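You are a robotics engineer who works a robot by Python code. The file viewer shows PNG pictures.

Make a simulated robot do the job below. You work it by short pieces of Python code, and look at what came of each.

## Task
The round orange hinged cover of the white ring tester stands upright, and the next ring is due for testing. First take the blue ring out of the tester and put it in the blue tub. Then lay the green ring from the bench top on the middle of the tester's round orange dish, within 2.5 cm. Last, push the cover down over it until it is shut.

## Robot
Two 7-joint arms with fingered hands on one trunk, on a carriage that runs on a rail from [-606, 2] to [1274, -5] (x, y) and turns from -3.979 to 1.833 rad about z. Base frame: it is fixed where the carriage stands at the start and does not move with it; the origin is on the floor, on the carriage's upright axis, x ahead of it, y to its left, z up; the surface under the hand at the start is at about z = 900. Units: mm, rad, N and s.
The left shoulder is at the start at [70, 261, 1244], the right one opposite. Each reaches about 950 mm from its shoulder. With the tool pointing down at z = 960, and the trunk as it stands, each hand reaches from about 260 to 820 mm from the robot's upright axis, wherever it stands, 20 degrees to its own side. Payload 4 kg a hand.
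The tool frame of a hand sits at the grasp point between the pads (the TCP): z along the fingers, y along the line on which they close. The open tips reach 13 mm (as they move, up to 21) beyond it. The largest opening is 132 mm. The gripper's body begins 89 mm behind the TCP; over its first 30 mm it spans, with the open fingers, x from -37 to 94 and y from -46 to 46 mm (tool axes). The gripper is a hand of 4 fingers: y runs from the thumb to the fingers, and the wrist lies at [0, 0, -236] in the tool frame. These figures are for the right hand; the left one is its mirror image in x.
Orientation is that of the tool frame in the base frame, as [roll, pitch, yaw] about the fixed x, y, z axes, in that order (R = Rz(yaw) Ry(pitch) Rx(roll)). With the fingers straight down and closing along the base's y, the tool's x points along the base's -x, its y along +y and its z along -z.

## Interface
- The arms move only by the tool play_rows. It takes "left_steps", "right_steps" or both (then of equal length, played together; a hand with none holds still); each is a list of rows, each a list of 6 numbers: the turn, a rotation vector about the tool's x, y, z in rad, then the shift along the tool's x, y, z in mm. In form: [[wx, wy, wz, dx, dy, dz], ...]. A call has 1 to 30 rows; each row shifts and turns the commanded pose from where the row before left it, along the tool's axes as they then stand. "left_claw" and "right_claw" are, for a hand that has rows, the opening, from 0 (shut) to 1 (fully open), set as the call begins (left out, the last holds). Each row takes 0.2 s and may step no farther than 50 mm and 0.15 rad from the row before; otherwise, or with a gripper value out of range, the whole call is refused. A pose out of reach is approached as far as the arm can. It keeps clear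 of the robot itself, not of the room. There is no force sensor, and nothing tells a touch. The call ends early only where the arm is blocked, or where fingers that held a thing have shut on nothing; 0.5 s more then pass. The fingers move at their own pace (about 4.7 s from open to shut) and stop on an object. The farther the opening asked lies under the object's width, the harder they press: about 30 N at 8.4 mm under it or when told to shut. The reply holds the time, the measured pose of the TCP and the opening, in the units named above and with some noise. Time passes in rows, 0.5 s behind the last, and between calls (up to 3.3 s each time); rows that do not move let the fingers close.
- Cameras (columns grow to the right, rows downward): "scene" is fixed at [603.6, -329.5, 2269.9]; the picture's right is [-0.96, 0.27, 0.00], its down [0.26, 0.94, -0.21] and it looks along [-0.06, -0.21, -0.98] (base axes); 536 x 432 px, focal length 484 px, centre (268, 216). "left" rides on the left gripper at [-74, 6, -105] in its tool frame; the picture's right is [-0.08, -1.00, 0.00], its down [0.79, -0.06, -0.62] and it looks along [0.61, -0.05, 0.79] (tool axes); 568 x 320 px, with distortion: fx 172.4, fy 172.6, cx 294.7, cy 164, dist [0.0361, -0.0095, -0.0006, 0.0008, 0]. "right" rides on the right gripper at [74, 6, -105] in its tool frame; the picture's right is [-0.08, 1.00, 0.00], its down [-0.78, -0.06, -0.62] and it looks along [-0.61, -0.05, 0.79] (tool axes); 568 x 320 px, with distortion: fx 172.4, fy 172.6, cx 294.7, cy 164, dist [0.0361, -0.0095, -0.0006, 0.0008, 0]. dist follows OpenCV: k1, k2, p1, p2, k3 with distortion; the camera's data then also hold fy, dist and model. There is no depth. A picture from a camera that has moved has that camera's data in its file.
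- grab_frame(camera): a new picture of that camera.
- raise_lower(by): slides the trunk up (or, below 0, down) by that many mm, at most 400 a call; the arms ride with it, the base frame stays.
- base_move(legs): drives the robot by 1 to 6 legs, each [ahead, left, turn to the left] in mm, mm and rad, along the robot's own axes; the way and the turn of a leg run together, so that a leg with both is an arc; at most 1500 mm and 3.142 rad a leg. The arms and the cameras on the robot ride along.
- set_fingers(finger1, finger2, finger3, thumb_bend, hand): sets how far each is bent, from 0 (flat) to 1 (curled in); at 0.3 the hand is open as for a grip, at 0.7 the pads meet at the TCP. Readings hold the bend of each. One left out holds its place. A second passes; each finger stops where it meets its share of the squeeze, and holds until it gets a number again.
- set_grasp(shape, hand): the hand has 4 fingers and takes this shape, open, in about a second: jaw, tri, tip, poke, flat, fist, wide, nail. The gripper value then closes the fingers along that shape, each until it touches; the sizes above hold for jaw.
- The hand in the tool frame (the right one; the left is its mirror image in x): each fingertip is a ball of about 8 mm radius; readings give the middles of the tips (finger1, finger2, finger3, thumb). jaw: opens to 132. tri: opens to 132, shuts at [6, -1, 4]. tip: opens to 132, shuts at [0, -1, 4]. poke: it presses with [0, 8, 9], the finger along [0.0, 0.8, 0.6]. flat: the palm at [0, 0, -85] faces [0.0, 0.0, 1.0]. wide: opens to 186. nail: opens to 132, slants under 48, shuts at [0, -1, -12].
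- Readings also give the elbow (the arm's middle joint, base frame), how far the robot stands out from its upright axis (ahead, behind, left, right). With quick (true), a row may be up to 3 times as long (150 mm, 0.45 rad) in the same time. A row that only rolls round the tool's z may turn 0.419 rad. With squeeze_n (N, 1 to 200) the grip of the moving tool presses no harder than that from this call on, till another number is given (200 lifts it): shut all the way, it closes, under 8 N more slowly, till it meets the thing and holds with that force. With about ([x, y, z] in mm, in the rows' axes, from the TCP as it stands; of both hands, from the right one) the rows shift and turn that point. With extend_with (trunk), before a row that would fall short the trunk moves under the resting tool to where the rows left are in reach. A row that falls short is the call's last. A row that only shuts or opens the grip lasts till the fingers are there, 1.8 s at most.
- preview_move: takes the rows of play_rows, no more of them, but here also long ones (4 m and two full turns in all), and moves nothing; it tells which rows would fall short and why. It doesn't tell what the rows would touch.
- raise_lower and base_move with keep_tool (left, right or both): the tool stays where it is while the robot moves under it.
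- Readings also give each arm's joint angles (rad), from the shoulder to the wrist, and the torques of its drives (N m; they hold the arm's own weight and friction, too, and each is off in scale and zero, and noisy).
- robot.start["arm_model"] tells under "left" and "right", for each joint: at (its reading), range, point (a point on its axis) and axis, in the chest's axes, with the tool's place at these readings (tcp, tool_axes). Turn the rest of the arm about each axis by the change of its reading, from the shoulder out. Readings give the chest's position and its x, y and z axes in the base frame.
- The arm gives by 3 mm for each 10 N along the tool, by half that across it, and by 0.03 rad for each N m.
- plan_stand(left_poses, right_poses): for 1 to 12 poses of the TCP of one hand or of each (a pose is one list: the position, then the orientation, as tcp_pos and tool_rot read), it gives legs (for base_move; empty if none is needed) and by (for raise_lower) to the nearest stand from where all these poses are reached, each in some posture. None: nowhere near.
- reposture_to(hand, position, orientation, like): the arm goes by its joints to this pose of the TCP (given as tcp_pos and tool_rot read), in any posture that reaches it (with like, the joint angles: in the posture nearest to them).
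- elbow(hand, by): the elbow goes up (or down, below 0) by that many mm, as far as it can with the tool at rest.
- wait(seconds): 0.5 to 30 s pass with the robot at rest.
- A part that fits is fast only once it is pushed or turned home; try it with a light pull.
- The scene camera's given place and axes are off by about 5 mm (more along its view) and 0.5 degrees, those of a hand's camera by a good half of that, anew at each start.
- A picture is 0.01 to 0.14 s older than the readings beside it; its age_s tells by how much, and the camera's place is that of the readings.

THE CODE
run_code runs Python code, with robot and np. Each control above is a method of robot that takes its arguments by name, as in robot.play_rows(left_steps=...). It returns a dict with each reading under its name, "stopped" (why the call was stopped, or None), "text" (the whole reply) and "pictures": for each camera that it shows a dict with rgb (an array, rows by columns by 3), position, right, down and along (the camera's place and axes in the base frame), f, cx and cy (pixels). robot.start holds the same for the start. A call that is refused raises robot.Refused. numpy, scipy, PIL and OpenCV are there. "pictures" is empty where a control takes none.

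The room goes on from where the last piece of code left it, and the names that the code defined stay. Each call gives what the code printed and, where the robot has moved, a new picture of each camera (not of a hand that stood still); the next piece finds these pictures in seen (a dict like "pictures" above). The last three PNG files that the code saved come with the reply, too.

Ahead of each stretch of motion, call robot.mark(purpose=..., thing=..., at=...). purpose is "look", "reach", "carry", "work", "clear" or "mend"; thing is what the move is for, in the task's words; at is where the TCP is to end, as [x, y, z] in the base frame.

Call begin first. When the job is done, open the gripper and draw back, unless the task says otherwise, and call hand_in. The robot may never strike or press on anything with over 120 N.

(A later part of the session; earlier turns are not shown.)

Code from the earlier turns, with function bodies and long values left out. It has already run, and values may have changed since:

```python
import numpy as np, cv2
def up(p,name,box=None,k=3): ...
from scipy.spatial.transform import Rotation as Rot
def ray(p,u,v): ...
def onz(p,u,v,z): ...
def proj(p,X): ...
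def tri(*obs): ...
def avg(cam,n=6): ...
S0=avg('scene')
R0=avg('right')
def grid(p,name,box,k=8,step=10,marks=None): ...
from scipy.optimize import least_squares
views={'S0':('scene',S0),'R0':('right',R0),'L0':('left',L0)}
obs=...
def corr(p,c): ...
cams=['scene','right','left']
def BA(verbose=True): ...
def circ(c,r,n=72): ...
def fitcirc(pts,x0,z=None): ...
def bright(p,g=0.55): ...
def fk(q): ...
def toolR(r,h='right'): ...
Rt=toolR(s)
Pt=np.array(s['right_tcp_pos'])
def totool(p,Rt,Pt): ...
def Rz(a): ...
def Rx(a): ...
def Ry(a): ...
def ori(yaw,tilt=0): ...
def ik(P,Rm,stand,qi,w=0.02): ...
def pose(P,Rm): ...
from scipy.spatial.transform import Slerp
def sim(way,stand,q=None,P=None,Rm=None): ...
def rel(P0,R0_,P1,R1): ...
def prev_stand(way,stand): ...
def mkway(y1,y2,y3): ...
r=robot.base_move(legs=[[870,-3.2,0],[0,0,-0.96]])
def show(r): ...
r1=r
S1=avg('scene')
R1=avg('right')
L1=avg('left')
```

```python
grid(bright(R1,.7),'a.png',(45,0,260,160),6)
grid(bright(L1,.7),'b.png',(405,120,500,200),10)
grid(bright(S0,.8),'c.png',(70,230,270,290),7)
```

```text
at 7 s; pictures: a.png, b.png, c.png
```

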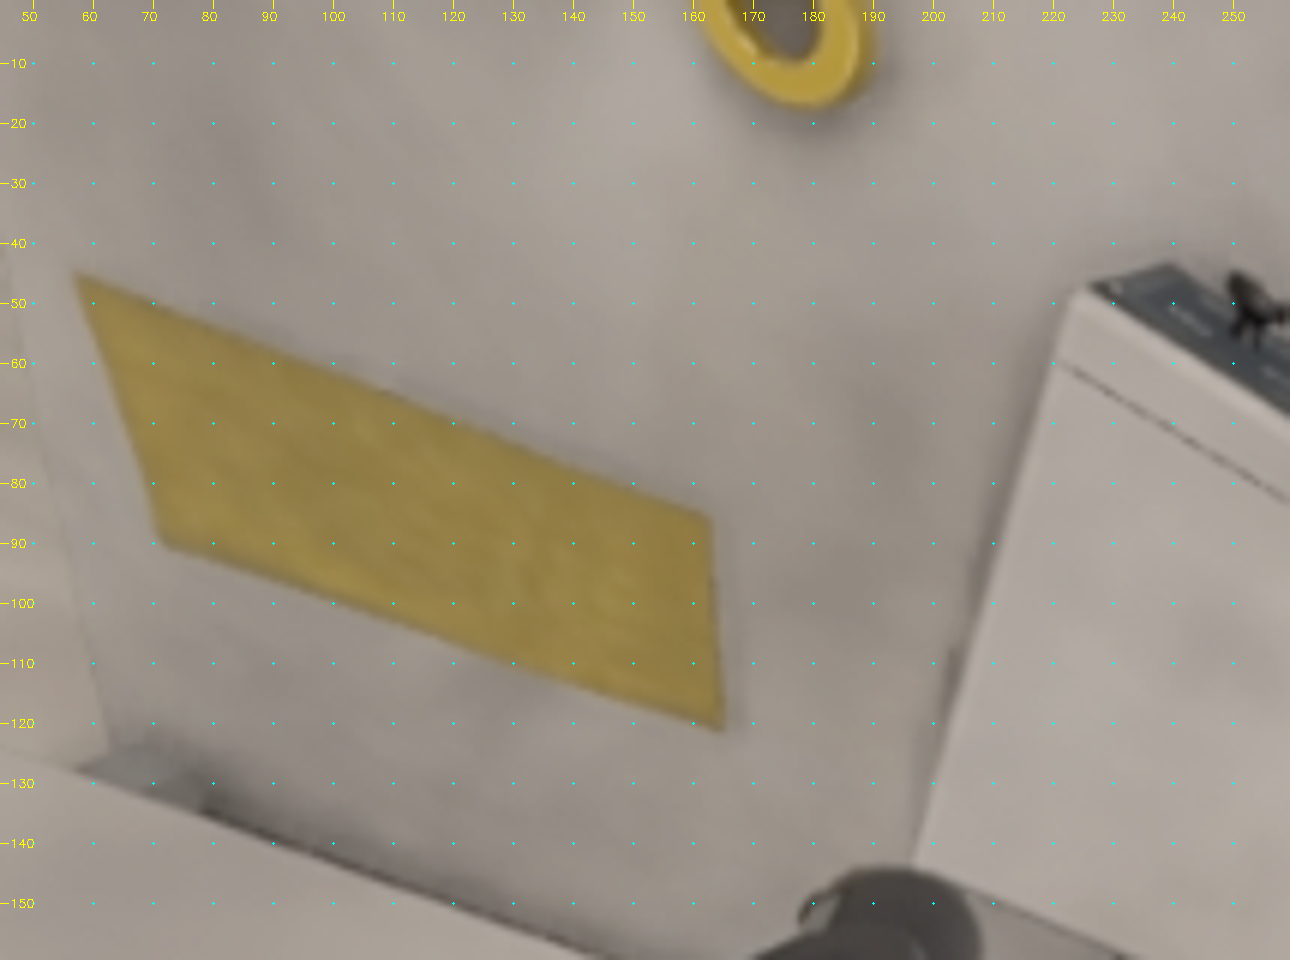

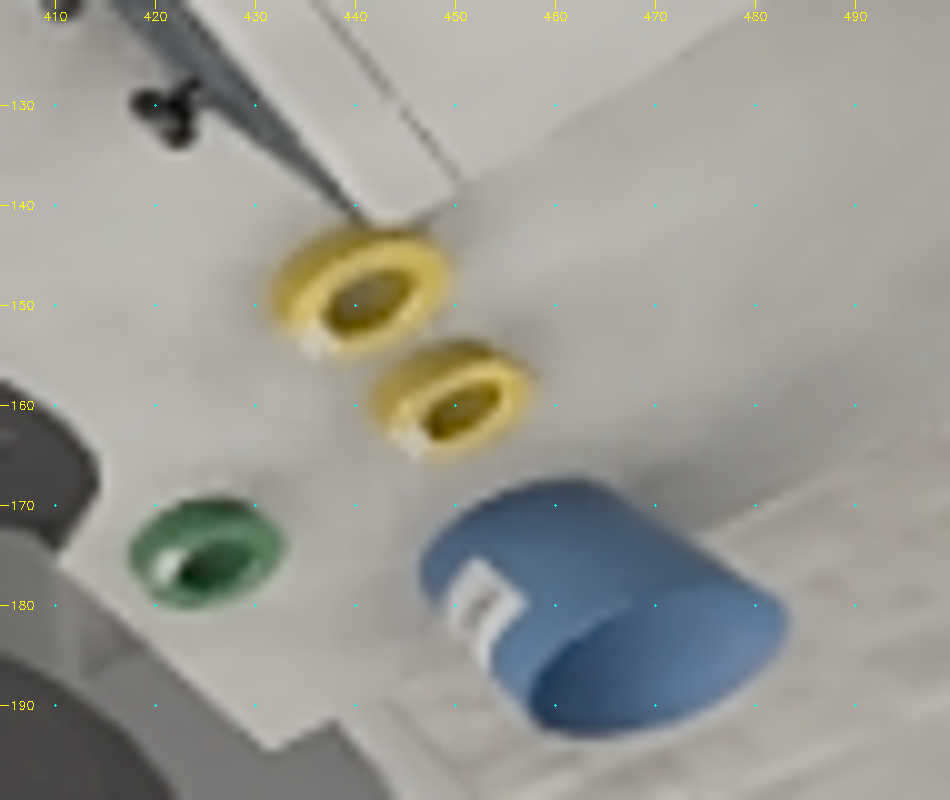

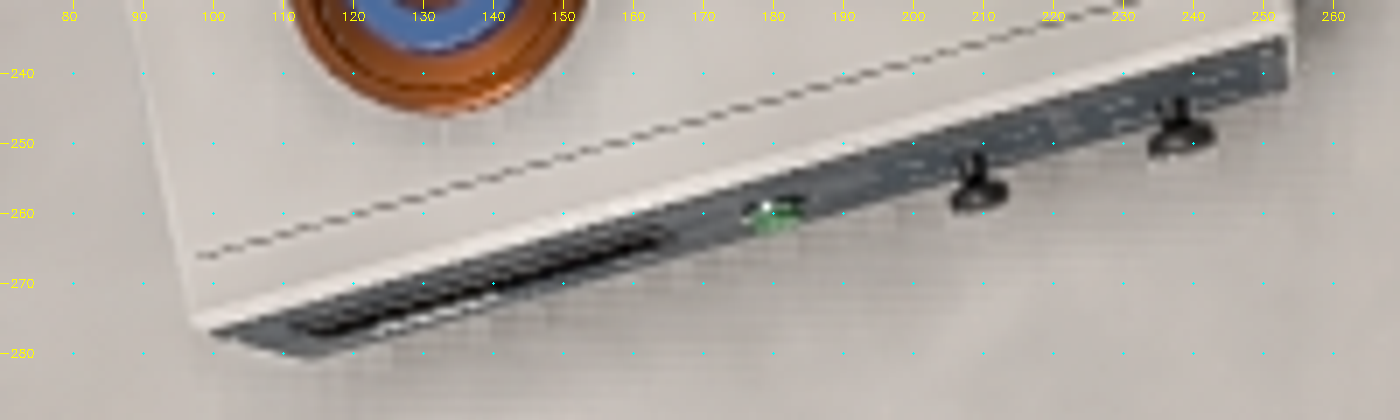

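```python
views['R1']=('right',R1);views['L1']=('left',L1)
def add(v,**kw):
    for n,(a,b) in kw.items(): obs.setdefault(n,[]).append((v,a,b))
add('R1',blue=(310.4,147.4),pin=(302.3,185.8),c1=(163,85.5),c2=(165.3,121.5),c3=(56.7,44.5),c4=(71.3,90.5),seam1=(220.7,59.8),seam2=(356.5,141),h1=(277,222.3),h2=(302.6,230.7),blk1=(288,155.3),blk2=(308.2,165),lab=(302.4,143.9),pinb=(296.3,190.8),blkt2=(308.5,172))
add('L1',blue=(441.5,55.8),pin=(506.8,40.7),c1=(502.3,110),c3=(531,140.5),seam1=(450.7,137.7),green=(425.7,175.9),y1=(441.3,149.7),y2=(450.6,160.6),blk1=(470.7,42.8),blk2=(458.7,18.3),lab=(446,64.2),pinb=(524,24.8),blkt2=(472,16.7))
add('S0',seam2=(97.5,266.5),h1=(111.5,153.8),h2=(80.5,162),blk1=(142,196.7),blk2=(113.3,204.5),lab=(141.2,220.4))
add('R0',seam2=(272.3,229.5),lab=(246.3,215.7))
C,V,X=BA();S=V['S0']
r1_,l1_=V['R1'],V['L1']
dish=fitcirc([(S,[(110.4,225),(154.5,223.5),(132.5,202.5),(132,246),(117,209),(148,239)]),(r1_,[(291.7,146),(328.5,143.5),(311,128.2),(308,161.3),(298,133),(322,156)]),(l1_,[(413.3,65),(464.3,42),(451,28.7),(428,79.3),(426,41.5),(452,66.5)])],[861,-652,1038,56]);print('dish outer',dish)
di=fitcirc([(S,[(113.5,225),(151.3,223.5),(132.5,205.5),(132,242.7)]),(l1_,[(417.7,66),(459.8,44),(450,33),(428,76.6),(428,45)])],[861,-652,1038,48]);print('dish inner',di)
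bl=fitcirc([(S,[(118,224),(144.3,223.5),(131.5,210.5),(131,236.8)]),(r1_,[(299,148),(322,146),(310.5,137),(310,157.3)]),(l1_,[(426,62),(457,49),(448,39.8),(435,71.6)])],[861,-652,1050,33]);print('blue',bl)
rim=fitcirc([(S,[(375.5,207),(378,196),(386,188.5),(394,186.8),(405,191),(413.7,206),(409,218.5),(396,224.3),(384,221.5)]),
 (V['R0'],[(215,2),(222,13),(231,20),(242,22.5),(252,19),(260,8)]),
 (V['L0'],[(401,152),(408,147),(417,145),(424,147.5),(426.5,152),(423,159),(415,164.5)]),
 (l1_,[(457,189),(464,193.3),(475,190.5),(483.5,182),(477,177.7),(466,180)])],[180,-530,990,50]);print('tub',rim)
print('tub floor',fitcirc([(S,[(377,200.7),(386,198),(395,201),(400,207),(401.4,213),(400,220)])],[172,-523,903,44],z=903))
```

```text
scene [-0.0057  0.0088  0.0049  4.4463 -0.2034  0.88  ]
right [ 5.0000e-04  1.3000e-03 -4.5000e-03 -5.3500e-02  3.4520e-01  7.1839e+00]
left [-1.7000e-03 -1.4000e-03 -1.0000e-04 -4.1380e-01  1.1026e+00 -3.6661e+00]
green [ 305.3 -421.2  916.6] [[0.1, 0.1], [-0.1, 0.1], [-0.0, 0.1], [0.0, -0.1]]
y1 [ 411.7 -541.   919.2] [[-0.0, 0.2], [-0.0, 0.1], [-0.2, 0.1], [0.3, -0.2]]
y2 [ 316.3 -539.6  919.5] [[-0.1, -0.0], [0.1, -0.0], [-0.0, 0.1], [0.1, -0.1]]
c1 [ 400.3 -770.9  900.1] [[-0.2, 0.1], [0.1, -0.2], [0.4, -0.1], [-0.4, -0.0], [-0.1, 0.0]]
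c2 [ 420.8 -897.9  900.7] [[-0.0, 0.2], [-0.2, 0.0], [-0.1, -0.0], [0.0, 0.2]]
c3 [ 142.  -804.7  900.2] [[-0.1, 0.2], [0.2, 0.2], [-0.2, 0.2], [-0.2, -0.1]]
c4 [ 160.3 -933.   901.3] [[0.1, -0.3], [-0.4, 0.1], [0.4, -0.1]]
b1 [ 547.3 -591.4  905.7] [[-0.1, -0.2], [0.1, 0.1], [-0.2, -0.0]]
b2 [ 546.9 -772.7  905.5] [[-0.1, 0.0], [-0.0, 0.3], [-0.1, 0.2]]
blue [ 863.4 -652.4 1047.5] [[-0.1, -0.4], [-0.1, -0.1], [-0.2, 0.6], [-0.6, 0.3]]
pin [ 863.1 -701.8 1162.1] [[0.2, -0.2], [0.4, -0.0], [0.3, -0.2], [0.1, -0.0]]
seam1 [ 568.5 -569.7 1029.3] [[0.6, -0.1], [-0.3, -0.8], [0.3, -0.6], [0.2, -0.1], [-0.1, 0.3]]
seam2 [ 972.7 -568.8 1033.8] [[-0.1, -0.1], [-0.1, 0.2], [-0.3, 0.1]]
h1 [ 828.1 -764.5 1246.2] [[0.0, 0.0], [0.0, -0.0]]
h2 [ 898.1 -764.  1246.3] [[-0.2, 0.0], [-0.1, 0.1]]
blk1 [ 824.1 -718.2 1030.8] [[0.1, -0.4], [0.3, -0.1], [-0.0, 0.1]]
blk2 [ 900.6 -717.7 1032.3] [[0.1, -0.3], [0.1, -0.0], [-0.1, 0.0]]
lab [ 835.7 -651.9 1049.7] [[0.1, 0.3], [0.0, -0.0], [0.2, -0.0], [0.3, -0.1]]
pinb [ 862.6 -733.4 1155.5] [[-0.1, 0.1], [-0.1, 0.0]]
blkt2 [ 900.2 -720.4 1067.7] [[-0.1, 0.2], [-0.1, 0.0]]
dish outer (array([ 862.7, -651.9, 1036.3,   56.8]), array([ 0. , -0. ,  0.3,  0.1,  0.6,  0.2, -0.6, -0.4,  0.4,  0.5, -0.1,
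       -0.4,  0.7,  0.4, -0.5, -0.4, -0.4, -0.3]))
dish inner (array([ 862.2, -651.3, 1038.5,   48.2]), array([ 0.3,  0.1,  0.5,  0.1,  0.2, -0.5,  0.1, -0.2, -0.7]))
blue (array([ 862.9, -651.4, 1048.3,   34.5]), array([-0.3, -0.3, -0.2,  0.1, -0.3,  0.1,  0.6, -0. , -0.2,  0.3,  0.2,
       -0.1]))
tub (array([ 175.6, -522.7,  984.2,   52.6]), array([-0.2, -0.5,  0. ,  0.3, -0.2,  0. , -0.3, -0.3,  0.4, -0.1,  0.4,
        0.3, -0. ,  0.1,  0.2,  0.5,  0.2, -0.4, -1.1, -0. ,  0.4,  0.8,
       -0.3, -0.3, -0.1, -0.2,  0.1,  0.5]))
tub floor (array([ 178. , -521.6,  902.8,   43.8]), array([-0. , -0. ,  0.1,  0. , -0.1,  0.1]))
at 7 s; pictures: none, as the robot has not moved
```

```python
from scipy.interpolate import PchipInterpolator
cur=r1
def now(): return np.array(cur['right_tcp_pos'],float),toolR(cur)
def plan(way,v=38,w=0.11,start=None,nmin=2):
    P0,R0_=start or now()
    Ps=np.array([P0]+[w_[0] for w_ in way],float);Rs=Rot.from_matrix([R0_]+[w_[1] for w_ in way])
    d=np.maximum(np.linalg.norm(np.diff(Ps,axis=0),axis=1)/v,(Rs[:-1].inv()*Rs[1:]).magnitude()/w)+1e-6
    u=np.r_[0,np.cumsum(d)];f=PchipInterpolator(u,Ps);sl=Slerp(u,Rs)
    n=max(nmin,int(np.ceil(u[-1]+2)))
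    sp=np.minimum(1,np.minimum(np.arange(n)+1,np.arange(n)[::-1]+.8)/3.);t=np.cumsum(sp)/sp.sum()*u[-1];t[-1]=u[-1]
    return [(f(a),sl(a).as_matrix()) for a in t]
def torows(poses,start=None):
    P,Rm=start or now();rows=[]
    for P1,R1_ in poses: rows.append(rel(P,Rm,P1,R1_));P,Rm=np.array(P1,float),R1_
    return rows
def play(rows,**kw):
    global cur
    cur=robot.play_rows(right_steps=rows,**kw);show(cur);return cur
def tips(r=None):
    r=r or cur;return (np.array(r['right_fingertips'])@toolR(r).T+r['right_tcp_pos']).round(1)
def chk(rows):
    t=robot.preview_move(right_steps=rows)['text'];print(len(rows),t);return t.startswith('every')
rows=torows(plan([([863,-642,1125],ori(-90,1.5))]))
if chk(rows):
    robot.mark(purpose="reach",thing="blue ring",at=[863,-652,1058])
    play(rows,right_claw=80/132);print(tips())
```

```text
11 every row is in reach
right fingertips at the last pose, as now bent (base frame): [[936.0, -620.0, 1121.0], [936.0, -643.0, 1122.0], [936.0, -666.0, 1122.0], [787.0, -642.0, 1123.0]]
stopped None t 9.9
right_tcp_pos [860.8, -643.3, 1127.4]
right_tool_rot [3.139, 0.031, 1.564]
right_finger_gap 79.9
right_shape jaw
right_bend [0.46, 0.46, 0.46, 0.46]
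right_fingertips [[23.4, 48.3, 5.4], [-0.6, 48.3, 5.2], [-22.9, 47.8, 4.9], [-0.2, -50.4, 4.4]]
right_joint angles [-0.478, 2.405, 0.236, 1.723, -0.876, 1.136, 2.496]
right_joint torques [13.38, 12.5, 8.45, -3.27, 0.52, 0.0, 0.01]
right_elbow [593.0, -479.7, 1478.0]
right joints allow a turn about the tool's z of [0.524, -5.585]
robot x, y, heading [881.5, -6.2, -0.969]
chest position [877.8, -4.5, 1244.5]
[[ 909.3 -620.4 1121.4]
 [ 909.1 -644.4 1122.3]
 [ 908.5 -666.7 1123.3]
 [ 810.4 -643.3 1122.9]]
at 10 s; pictures: scene, right
```

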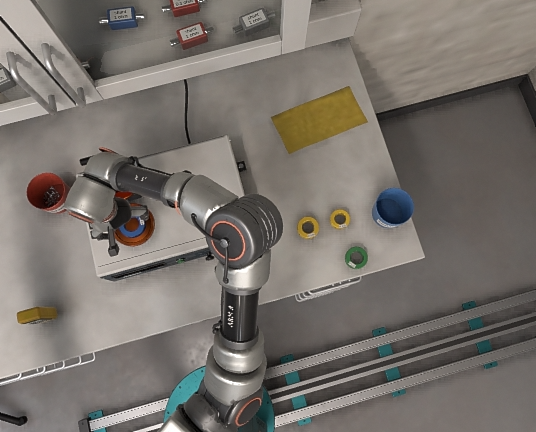

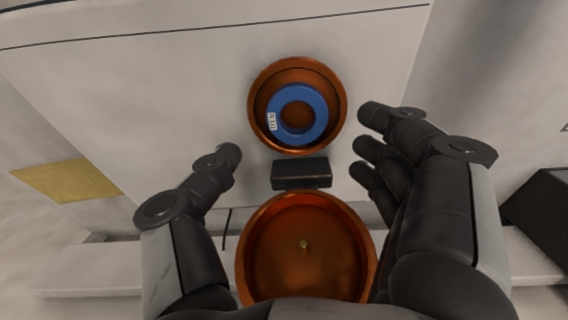

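```python
r2=cur
R2=avg('right');L2=avg('left');S2=avg('scene')
grid(bright(R2,.6),'a.png',(235,45,365,205),8)
grid(bright(R2,.6),'b.png',(190,85,420,305),5)
grid(bright(L2,.7),'c.png',(380,0,568,150),6)
```

```text
at 10 s; pictures: a.png, b.png, c.png
```

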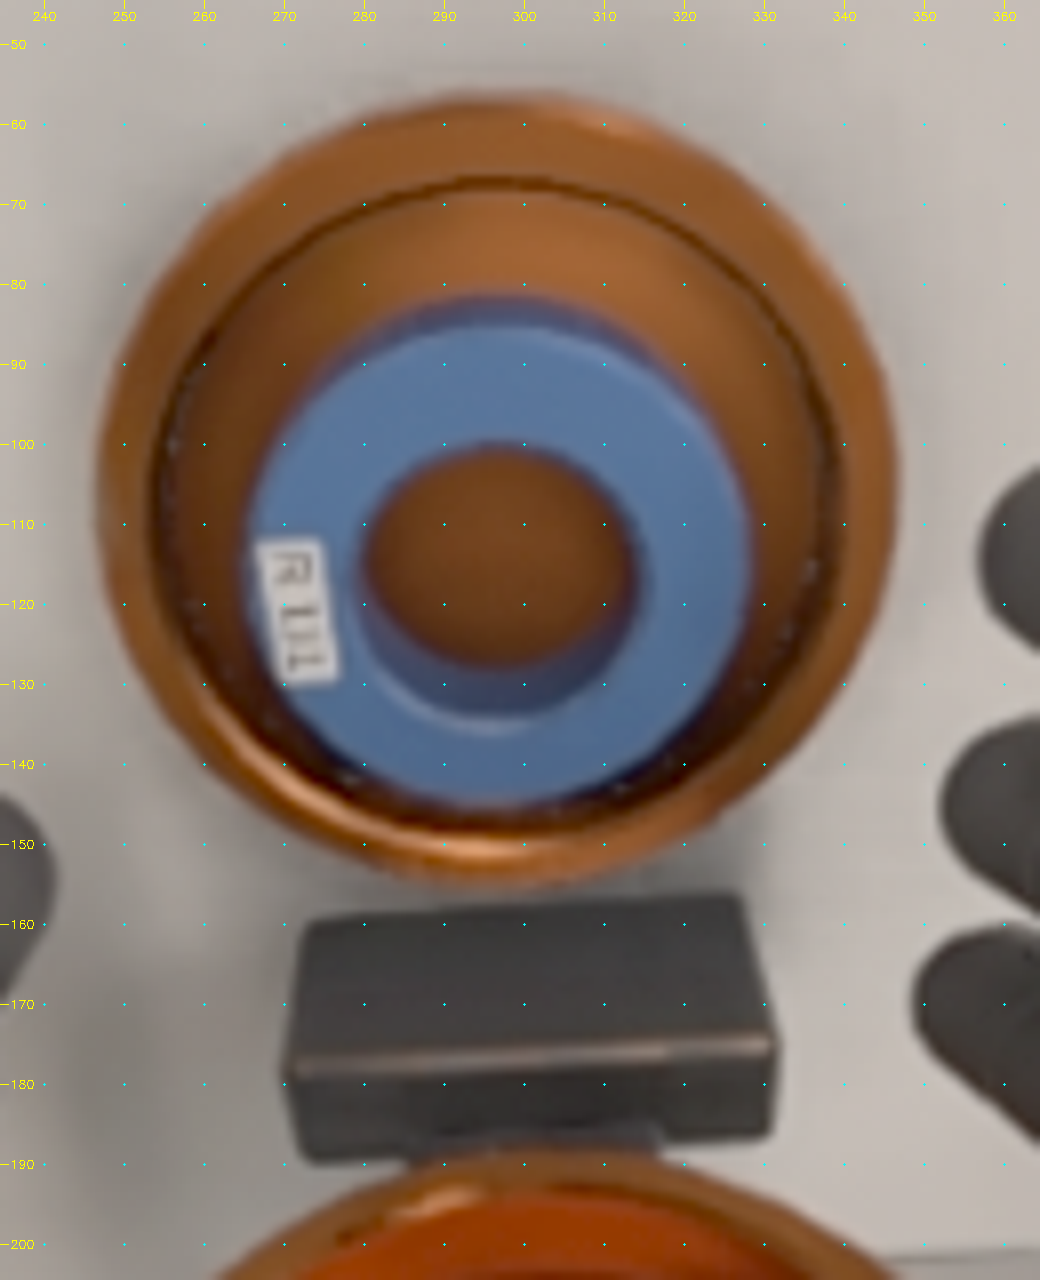

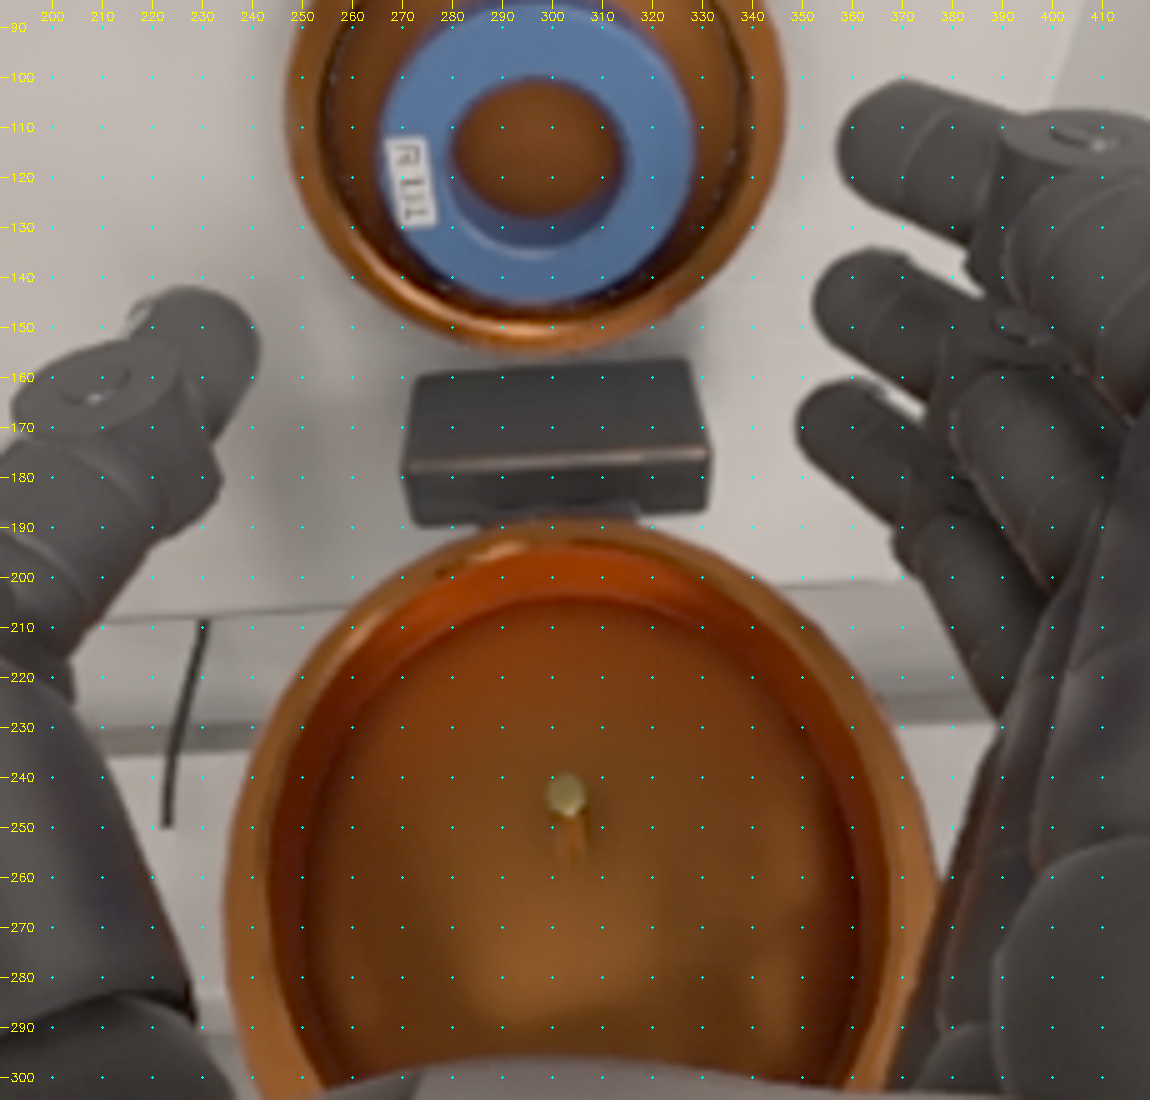

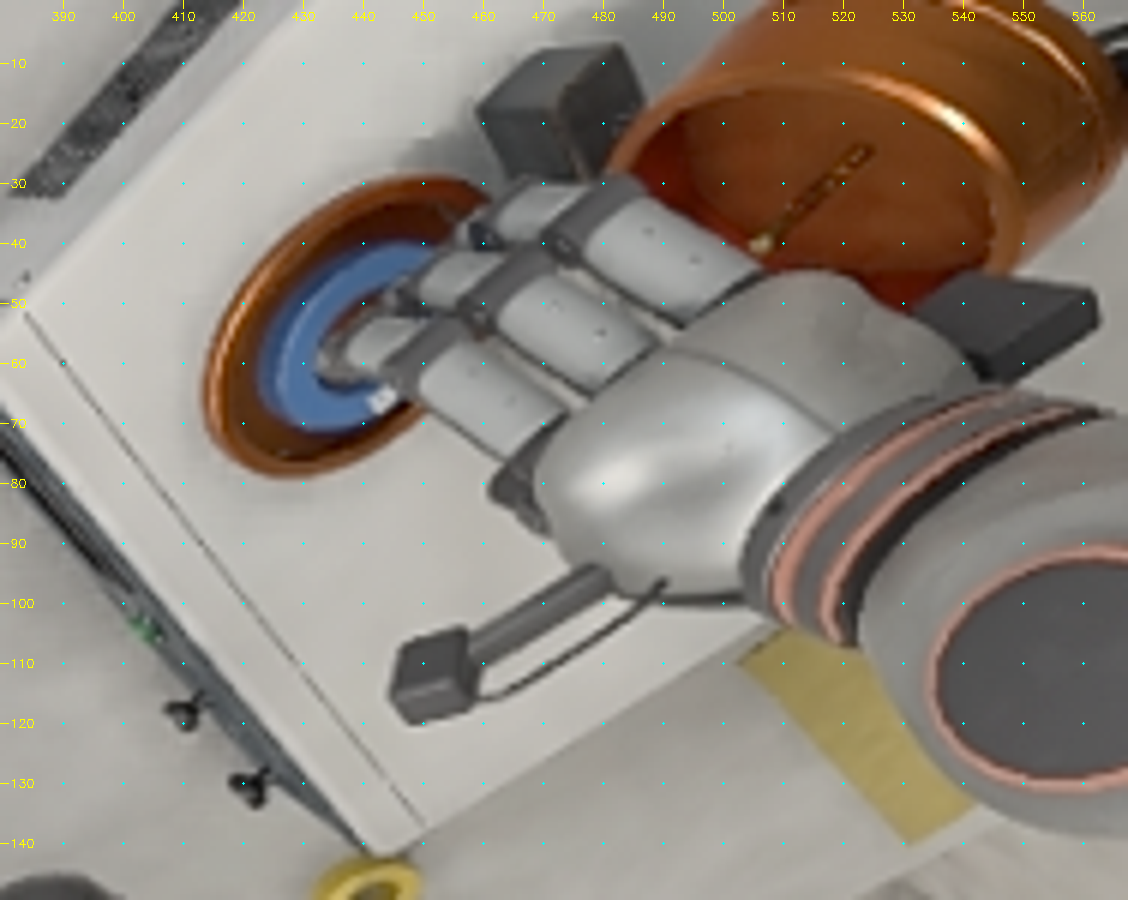

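```python
grid(bright(S2,.7),'a.png',(55,135,175,265),8)
grid(bright(S1,.7),'b.png',(85,140,225,300),7)
grid(bright(L1,.7),'c.png',(430,190,568,320),7)
```

```text
at 10 s; pictures: a.png, b.png, c.png
```

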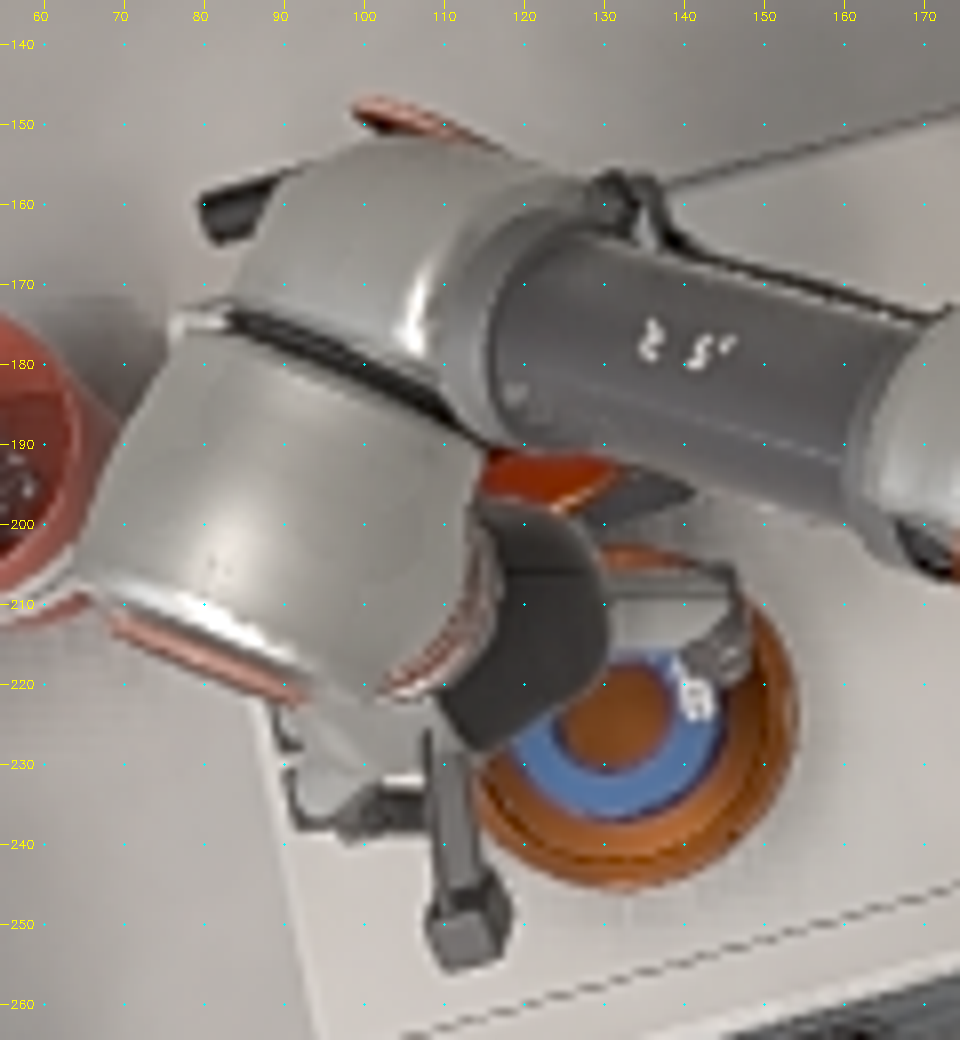

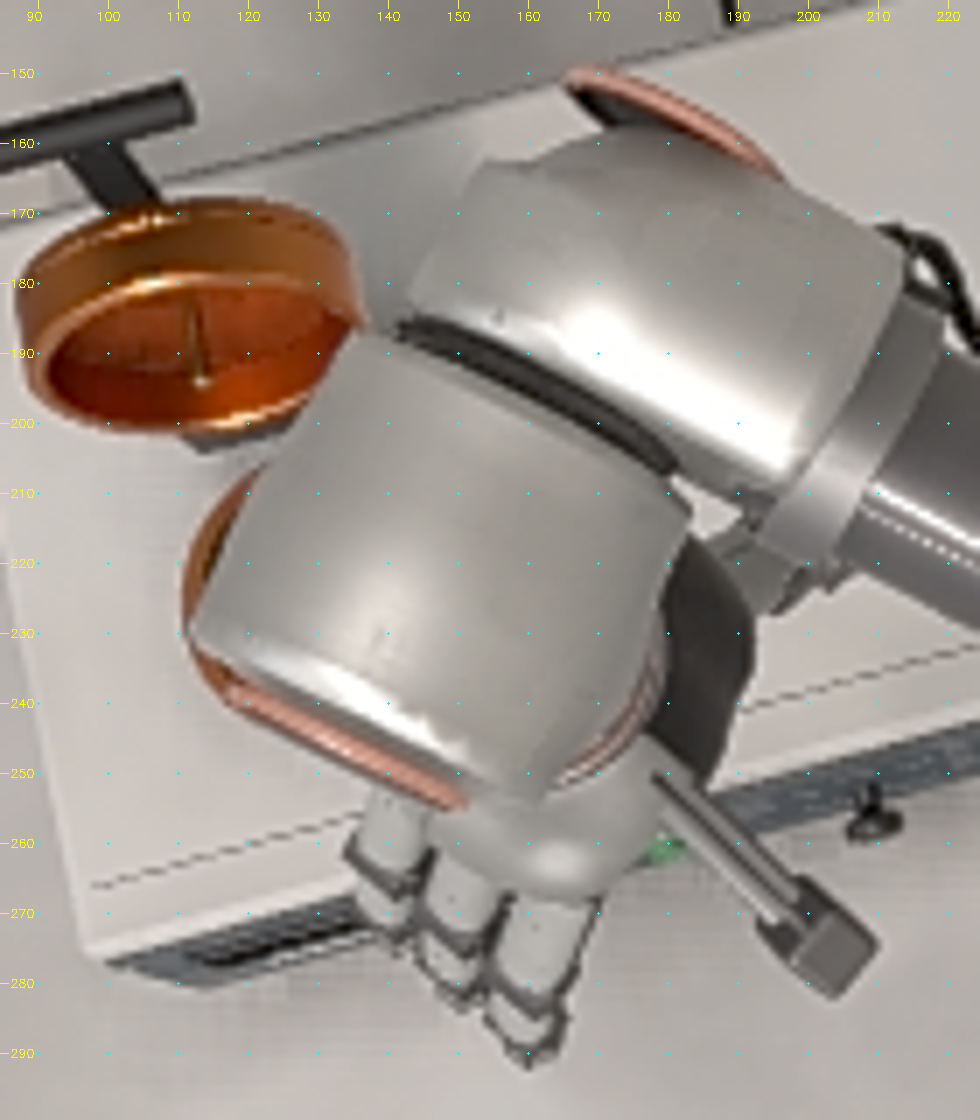

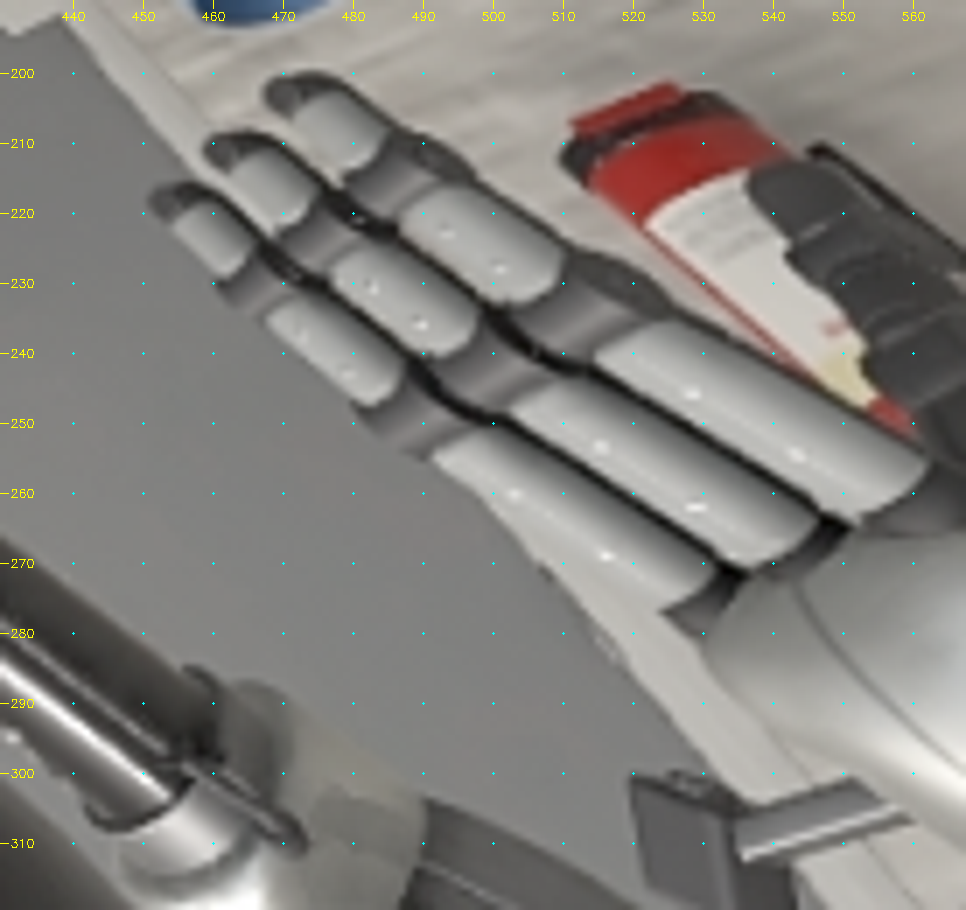

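```python
views['R2']=('right',R2)
add('R2',blue=(296.8,117.6),pin=(302.7,243.3),blk1=(272.2,159.6),blk2=(327,156),lab=(271.6,121),pinb=(303.7,256.5),blkt2=(331.6,174.7),seam2=(428,4.5),c4=(9,171.5),c2=(60.5,203.5))
obs['c4'].pop();obs['c2'].pop()
C,V,X=BA();S=V['S0']
print('cloth in R2',proj(V['R2'],[X[k] for k in ('c1','c2','c3','c4')]))
A=totool(S,Rt,Pt);P2,Rm2=now();B=totool(corr(L2,C['left']),Rm2,P2)
print('box',tri((A,393,225.5),(B,548,53)))
for a in [(383.7,225),(386.7,232.5),(402.5,227),(400,218.5)]:
    print(a,[onz(A,*a,z).round() for z in (-110,-140,-170)])
    print('   ',[tri((A,*a),(B,*b)) for b in [(542,44.5),(562,48),(547,63)]])
T2=totool(V['R2'],Rm2,P2);print(T2['position'],proj(T2,cur['right_fingertips']).round(1))
```

```text
scene [-5.2000e-03  8.1000e-03  5.8000e-03  5.3732e+00 -6.3200e-02  8.9940e-01]
right [ 1.5000e-03  9.0000e-04 -4.7000e-03 -3.8360e-01  4.5550e-01  7.8739e+00]
left [-9.0000e-04 -1.5000e-03  3.0000e-04 -2.2240e-01  1.3694e+00 -3.4830e+00]
green [ 305.1 -421.6  915.9] [[0.1, 0.1], [-0.1, 0.1], [-0.0, 0.0], [0.0, -0.1]]
y1 [ 411.4 -541.4  918.7] [[-0.0, 0.1], [0.0, 0.1], [-0.2, 0.1], [0.3, -0.2]]
y2 [ 316.  -540.1  918.9] [[-0.1, -0.0], [0.2, -0.0], [-0.0, 0.1], [0.1, -0.1]]
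c1 [ 399.9 -771.4  899.6] [[-0.2, 0.1], [0.1, -0.2], [0.4, -0.1], [-0.5, -0.0], [-0.1, -0.0]]
c2 [ 420.4 -898.5  900.2] [[-0.0, 0.2], [-0.2, 0.0], [-0.2, 0.0], [0.0, 0.2]]
c3 [ 141.4 -805.1  899.7] [[-0.1, 0.2], [0.2, 0.2], [-0.2, 0.1], [-0.2, -0.1]]
c4 [ 159.7 -933.4  900.8] [[0.1, -0.3], [-0.3, 0.1], [0.4, -0.1]]
b1 [ 547.1 -592.1  905.1] [[-0.1, -0.2], [0.1, 0.1], [-0.2, -0.0]]
b2 [ 546.6 -773.5  904.9] [[-0.1, 0.0], [-0.1, 0.4], [-0.1, 0.2]]
blue [ 863.  -652.5 1046.2] [[0.1, -0.1], [0.0, -0.1], [-0.1, 0.3], [-1.0, 0.4], [0.1, 0.3]]
pin [ 862.6 -702.7 1160.4] [[0.5, -0.2], [0.3, -0.2], [0.1, -0.5], [-0.2, -0.3], [0.0, 0.3]]
seam1 [ 568.3 -570.2 1028.9] [[0.6, -0.1], [-0.3, -0.7], [0.3, -0.6], [0.2, -0.2], [-0.0, 0.3]]
seam2 [ 975.8 -571.8 1029.3] [[-0.2, 0.2], [-0.9, -0.1], [-0.6, -0.1], [-0.2, -0.2]]
h1 [ 827.9 -765.3 1245.8] [[-0.0, -0.0], [-0.0, 0.0]]
h2 [ 897.9 -764.9 1245.8] [[-0.3, 0.0], [-0.1, 0.2]]
blk1 [ 823.6 -718.6 1031.7] [[0.1, -0.3], [0.6, 0.0], [-0.0, 0.1], [0.1, -0.2]]
blk2 [ 900.4 -718.3 1032.3] [[0.1, -0.2], [0.2, -0.1], [-0.1, 0.1], [-0.0, -0.0]]
lab [ 835.3 -652.5 1049.2] [[0.0, 0.3], [0.0, -0.1], [0.3, -0.0], [0.3, 0.0], [0.0, -0.0]]
pinb [ 862.2 -733.1 1157.1] [[0.0, 0.4], [0.4, 0.4], [0.1, -0.3]]
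blkt2 [ 900.7 -720.4 1068.1] [[0.2, 0.3], [-0.3, -0.1], [-0.2, 0.1]]
cloth in R2 [[ 95.39894411 153.09460681]
 [140.7635749  190.48011712]
 [  7.65721533 170.87962564]
 [ 60.73241732 203.84407574]]
box (array([ -47.8,    1. , -121.5]), [1.9, 1.9])
(383.7, 225) [array([ -57.,   -7., -110.]), array([ -66.,   -3., -140.]), array([ -75.,    1., -170.])]
    [(array([-57.8,  -3.7, -97.2]), [6.0, 6.0]), (array([ -62.3,   -4. , -123.8]), [1.3, 1.3]), (array([ -52.6,  -12. , -115.7]), [8.4, 8.4])]
(386.7, 232.5) [array([ -57.,    7., -110.]), array([ -65.,   10., -140.]), array([ -74.,   13., -170.])]
    [(array([ -55.7,    6.9, -103.8]), [1.4, 1.4]), (array([ -60.2,    6.3, -129.8]), [3.0, 3.0]), (array([ -50.6,   -1.1, -122.5]), [12.6, 12.6])]
(402.5, 227) [array([ -29.,    5., -110.]), array([ -39.,    8., -140.]), array([ -48.,   11., -170.])]
    [(array([ -40.2,   14.2, -121.8]), [10.7, 10.7]), (array([ -45. ,   13.2, -145.8]), [6.2, 6.2]), (array([ -35.7,    5.7, -138. ]), [2.9, 2.9])]
(400, 218.5) [array([ -28.,  -10., -110.]), array([ -38.,   -6., -140.]), array([ -48.,   -2., -170.])]
    [(array([ -41.5,    3.6, -116.4]), [16.2, 16.2]), (array([ -46.4,    2.7, -140.8]), [11.4, 11.4]), (array([ -37. ,   -5.4, -132.2]), [2.2, 2.2])]
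[ 69.7923573    5.63899734 -98.86579092] [[368.7 116.1]
 [362.1 148.7]
 [356.8 172.7]
 [225.7 156.7]]
at 10 s; pictures: none, as the robot has not moved
```

```python
MN=dict(R0);MN.update(position=np.array([74,6,-105.3]),right=np.array([-.0776,.997,0]),down=np.array([-.7845,-.0612,-.6171]),along=np.array([-.6153,-.0477,.7869]))
tipobs=[([23.3,48.1,5.1],(370.5,114)),([0,48.1,5.1],(363.7,145.3)),([-23.3,48.1,5.1],(359,170.3)),([0,-50,4.1],(228,155.3))]
def BA(verbose=True):
    names=list(obs); vn=[v for v in views if views[v][0]!='scene']
    X0=np.array([tri(*[(views[v][1],a,b) for v,a,b in obs[n]])[0] for n in names])
    def un(x):
        C={c:x[6*i:6*i+6] for i,c in enumerate(cams)}
        D={v:x[18+6*i:24+6*i] for i,v in enumerate(vn)}
        X=x[18+6*len(vn):].reshape(-1,3); return C,D,dict(zip(names,X))
    def f(x):
        C,D,X=un(x); r=[]
        V={v:corr(p,C[c]+D.get(v,0)) for v,(c,p) in views.items()}
        for n in names:
            for v,a,b in obs[n]: r+=list((proj(V[v],X[n])[0]-[a,b])/0.4)
        r+=list(C['scene']/[.007,.007,.007,4,4,8])
        for c in cams[1:]: r+=list(C[c]/[.004,.004,.004,2,2,4])
        for v in vn: r+=list(D[v]/[.0015,.0015,.0015,.9,.9,.9])
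        zc=[X[k][2] for k in ['c1','c2','c3','c4']]; r+=list((zc-np.mean(zc))/1.)
        r+=[(X['b1'][2]-X['b2'][2])/1.]
        m=corr(MN,C['right'])
        for P,uv in tipobs: r+=list((proj(m,P)[0]-uv)/0.8)
        return np.array(r)
    x0=np.r_[np.zeros(18+6*len(vn)),X0.ravel()]
    sol=least_squares(f,x0,x_scale='jac',loss='soft_l1',f_scale=2)
    C,D,X=un(sol.x)
    V={v:corr(p,C[c]+D.get(v,0)) for v,(c,p) in views.items()}
    if verbose:
        for c in C: print(c,C[c].round(4))
        print({n:X[n].round(1).tolist() for n in names}); print([np.round(proj(corr(MN,C['right']),P)[0]-uv,1) for P,uv in tipobs])
    return C,V,X
np.set_printoptions(suppress=True)
add('R2',c2=(140.5,190.5));obs['c2'].pop()
add('R2',c3=(8.5,171.3),c4=(60.5,203.7))
C,V,X=BA();S=V['S0'];r1_,l1_,r2_=V['R1'],V['L1'],V['R2']
def toolfromcam(p):
    m=corr(MN,C['right']);Mt=np.stack([m['right'],m['down'],m['along']],1);Mw=np.stack([p['right'],p['down'],p['along']],1)
    Rm=Rot.from_matrix(Mw@Mt.T).as_matrix();return p['position']-Rm@m['position'],Rm
Pc,Rc=toolfromcam(r2_);print('tool by camera',Pc,Rot.from_matrix(Rc).as_euler('xyz'))
dish=fitcirc([(S,[(110.4,225),(154.5,223.5),(132.5,202.5),(132,246),(117,209),(148,239)]),(r1_,[(291.7,146),(328.5,143.5),(311,128.2),(308,161.3),(298,133),(322,156)]),(l1_,[(413.3,65),(464.3,42),(451,28.7),(428,79.3),(426,41.5),(452,66.5)]),(r2_,[(246.4,106),(347,104),(297,55.7),(296,155.3)])],[861,-652,1038,56]);print('dish outer',dish)
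di=fitcirc([(S,[(113.5,225),(151.3,223.5),(132.5,205.5),(132,242.7)]),(l1_,[(417.7,66),(459.8,44),(450,33),(428,76.6),(428,45)]),(r2_,[(253,107),(339.7,105),(297,66.5),(296,148.7)])],[861,-652,1038,48]);print('dish inner',di)
bl=fitcirc([(S,[(118,224),(144.3,223.5),(131.5,210.5),(131,236.8)]),(r1_,[(299,148),(322,146),(310.5,137),(310,157.3)]),(l1_,[(426,62),(457,49),(448,39.8),(435,71.6)]),(r2_,[(265.3,115),(328.7,113),(296,84.7),(296,145.2)])],[861,-652,1050,33]);print('blue',bl)
for z in (1030,1032,1034,1036): print(z,'ring foot front',proj(r2_,[bl[0][0],bl[0][1]+bl[0][3],z]),'seen 81')
print('hole',[onz(r2_,u,v,1047).round(1) for u,v in [(279.3,117),(315,116),(297,99.6),(296,134.5)]])
for z in (1030,1032,1034,1036): print(z,onz(r2_,296,128,z).round(1))
```

```text
scene [-0.0052  0.0083  0.0062  5.6082 -0.4858  1.4754]
right [ 0.0016  0.0007 -0.004  -1.2043  0.6829  7.6829]
left [-0.0012 -0.0019  0.0003  0.4059  1.5129 -3.8742]
{'green': [304.9, -421.8, 916.6], 'y1': [411.1, -541.6, 919.3], 'y2': [315.8, -540.2, 919.6], 'c1': [399.5, -771.5, 900.1], 'c2': [419.9, -898.4, 900.6], 'c3': [140.9, -805.7, 899.8], 'c4': [159.5, -932.6, 901.6], 'b1': [546.7, -592.3, 905.5], 'b2': [546.1, -773.6, 905.4], 'blue': [862.3, -652.8, 1046.5], 'pin': [861.8, -703.0, 1160.7], 'seam1': [567.9, -570.4, 1029.4], 'seam2': [975.0, -572.1, 1030.0], 'h1': [827.1, -765.4, 1246.2], 'h2': [897.0, -765.0, 1246.2], 'blk1': [822.8, -718.9, 1032.0], 'blk2': [899.7, -718.6, 1032.6], 'lab': [834.6, -652.8, 1049.5], 'pinb': [861.4, -733.5, 1157.4], 'blkt2': [900.0, -720.7, 1068.4]}
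[array([-0. , -0.3]), array([0.1, 0.4]), array([-0.3,  0.5]), array([-0.3, -0.5])]
tool by camera [ 861.44285154 -642.3788333  1126.8206738 ] [3.13999033 0.02913148 1.56549622]
dish outer (array([ 861.9, -653.4, 1036.4,   56.7]), array([ 0. ,  0.1,  0.2,  0.3,  0.5,  0.4, -0.6, -0.2,  0.6,  0.4, -0. ,
       -0.4,  1. ,  0.2, -0.8, -0.1, -0.4, -0.3, -0.5, -0.2, -0.1,  0.7]))
dish inner (array([ 861.6, -652.4, 1038.2,   47.8]), array([ 0.3,  0.3,  0.7,  0.2,  0.3, -0.3,  0. ,  0.2, -0.7,  0.3,  0.5,
       -0.6, -0.7]))
blue (array([ 862.2, -652.6, 1048.4,   34.3]), array([-0.3, -0.2, -0.1,  0.2, -0.2,  0.1,  0.8, -0. , -0.1,  0.3,  0.1,
        0.2, -0.2, -0. , -0.1,  0.1]))
1030 ring foot front [[294.30229309  79.53444992]] seen 81
1032 ring foot front [[294.30202887  80.05934469]] seen 81
1034 ring foot front [[294.30176235  80.59323001]] seen 81
1036 ring foot front [[294.30149355  81.13633921]] seen 81
hole [array([ 843.3, -649.9, 1047. ]), array([ 882. , -651.9, 1047. ]), array([ 863.8, -632.9, 1047. ]), array([ 859.8, -672.9, 1047. ])]
1030 [ 859.9 -673.5 1030. ]
1032 [ 859.9 -672.5 1032. ]
1034 [ 860.  -671.4 1034. ]
1036 [ 860.1 -670.4 1036. ]
at 10 s; pictures: none, as the robot has not moved
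```

```python
def stand(): return (cur['chest position'][0],-0.963,cur['chest position'][2])
def wristclear(P,Rm):
    q,e,J=ik(np.array(P)+[0,4,0],Rm,stand(),np.array(cur['right_joint angles']));J=J-[0,4,0]
    W=J[5];a=J[4]-W
    q2=q.copy();q2[5]+=.01;axis=Rz(stand()[1])@Rot.from_matrix(fk(q2)[1]@fk(q)[1].T).as_rotvec()/.01
    if axis@a<0: axis=-axis
    best=1e9
    for x in np.linspace(827,897,15):
        d=np.array([x,-765,1246])-W;al=d@axis;ra=np.linalg.norm(d-al*axis)
        best=min(best,np.hypot(max(0,al-103),max(0,ra-42))-7)
    return q.round(2),axis.round(2),round(best,1)
RG=ori(-70,1.0);BLUE=np.array([862.2,-652.6,1045.3])
PG=BLUE-RG@[0,-1,4.7];print(PG,wristclear(PG,RG))
st=((Pc+now()[0])/2,Rot.from_matrix([Rc,now()[1]]).mean().as_matrix())
rows=torows(plan([(PG+[0,4,42],RG),(PG+[0,0,14],RG)],v=16,w=.12,start=st),st)
if chk(rows) and wristclear(PG,RG)[2]>5:
    robot.mark(purpose="reach",thing="blue ring",at=PG.tolist())
    play(rows);print(tips())
    R3=avg('right');L3=avg('left')
    grid(bright(R3,.6),'a.png',(190,70,420,260),5);grid(bright(L3,.7),'b.png',(380,0,568,150),6)
```

```text
[ 863.13969262 -652.17600564 1049.99331509] (array([-0.66,  2.36,  0.28,  1.72, -0.98,  1.03,  2.19]), array([-0.57, -0.82,  0.01]), np.float64(12.0))
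7 every row is in reach
right fingertips at the last pose, as now bent (base frame): [[901.0, -614.0, 1058.0], [909.0, -635.0, 1058.0], [917.0, -657.0, 1059.0], [817.0, -669.0, 1060.0]]
stopped None t 11.6
right_tcp_pos [864.8, -654.5, 1064.0]
right_tool_rot [-3.132, 0.012, 1.923]
right_finger_gap 79.9
right_shape jaw
right_bend [0.46, 0.46, 0.46, 0.46]
right_fingertips [[23.4, 48.3, 5.4], [-0.6, 48.3, 5.2], [-22.9, 47.8, 4.9], [-0.2, -50.4, 4.4]]
right_joint angles [-0.632, 2.37, 0.279, 1.705, -0.955, 1.056, 2.173]
right_joint torques [15.18, 11.26, 8.02, -2.63, 0.56, 0.03, 0.05]
right_elbow [599.8, -506.7, 1445.8]
right joints allow a turn about the tool's z of [0.873, -5.236]
robot x, y, heading [881.5, -6.2, -0.969]
chest position [877.9, -4.4, 1244.5]
[[ 902.  -616.  1057.9]
 [ 910.3 -638.5 1058.3]
 [ 917.5 -659.6 1058.9]
 [ 817.5 -672.1 1060.1]]
at 12 s; pictures: scene, right, a.png, b.png
```

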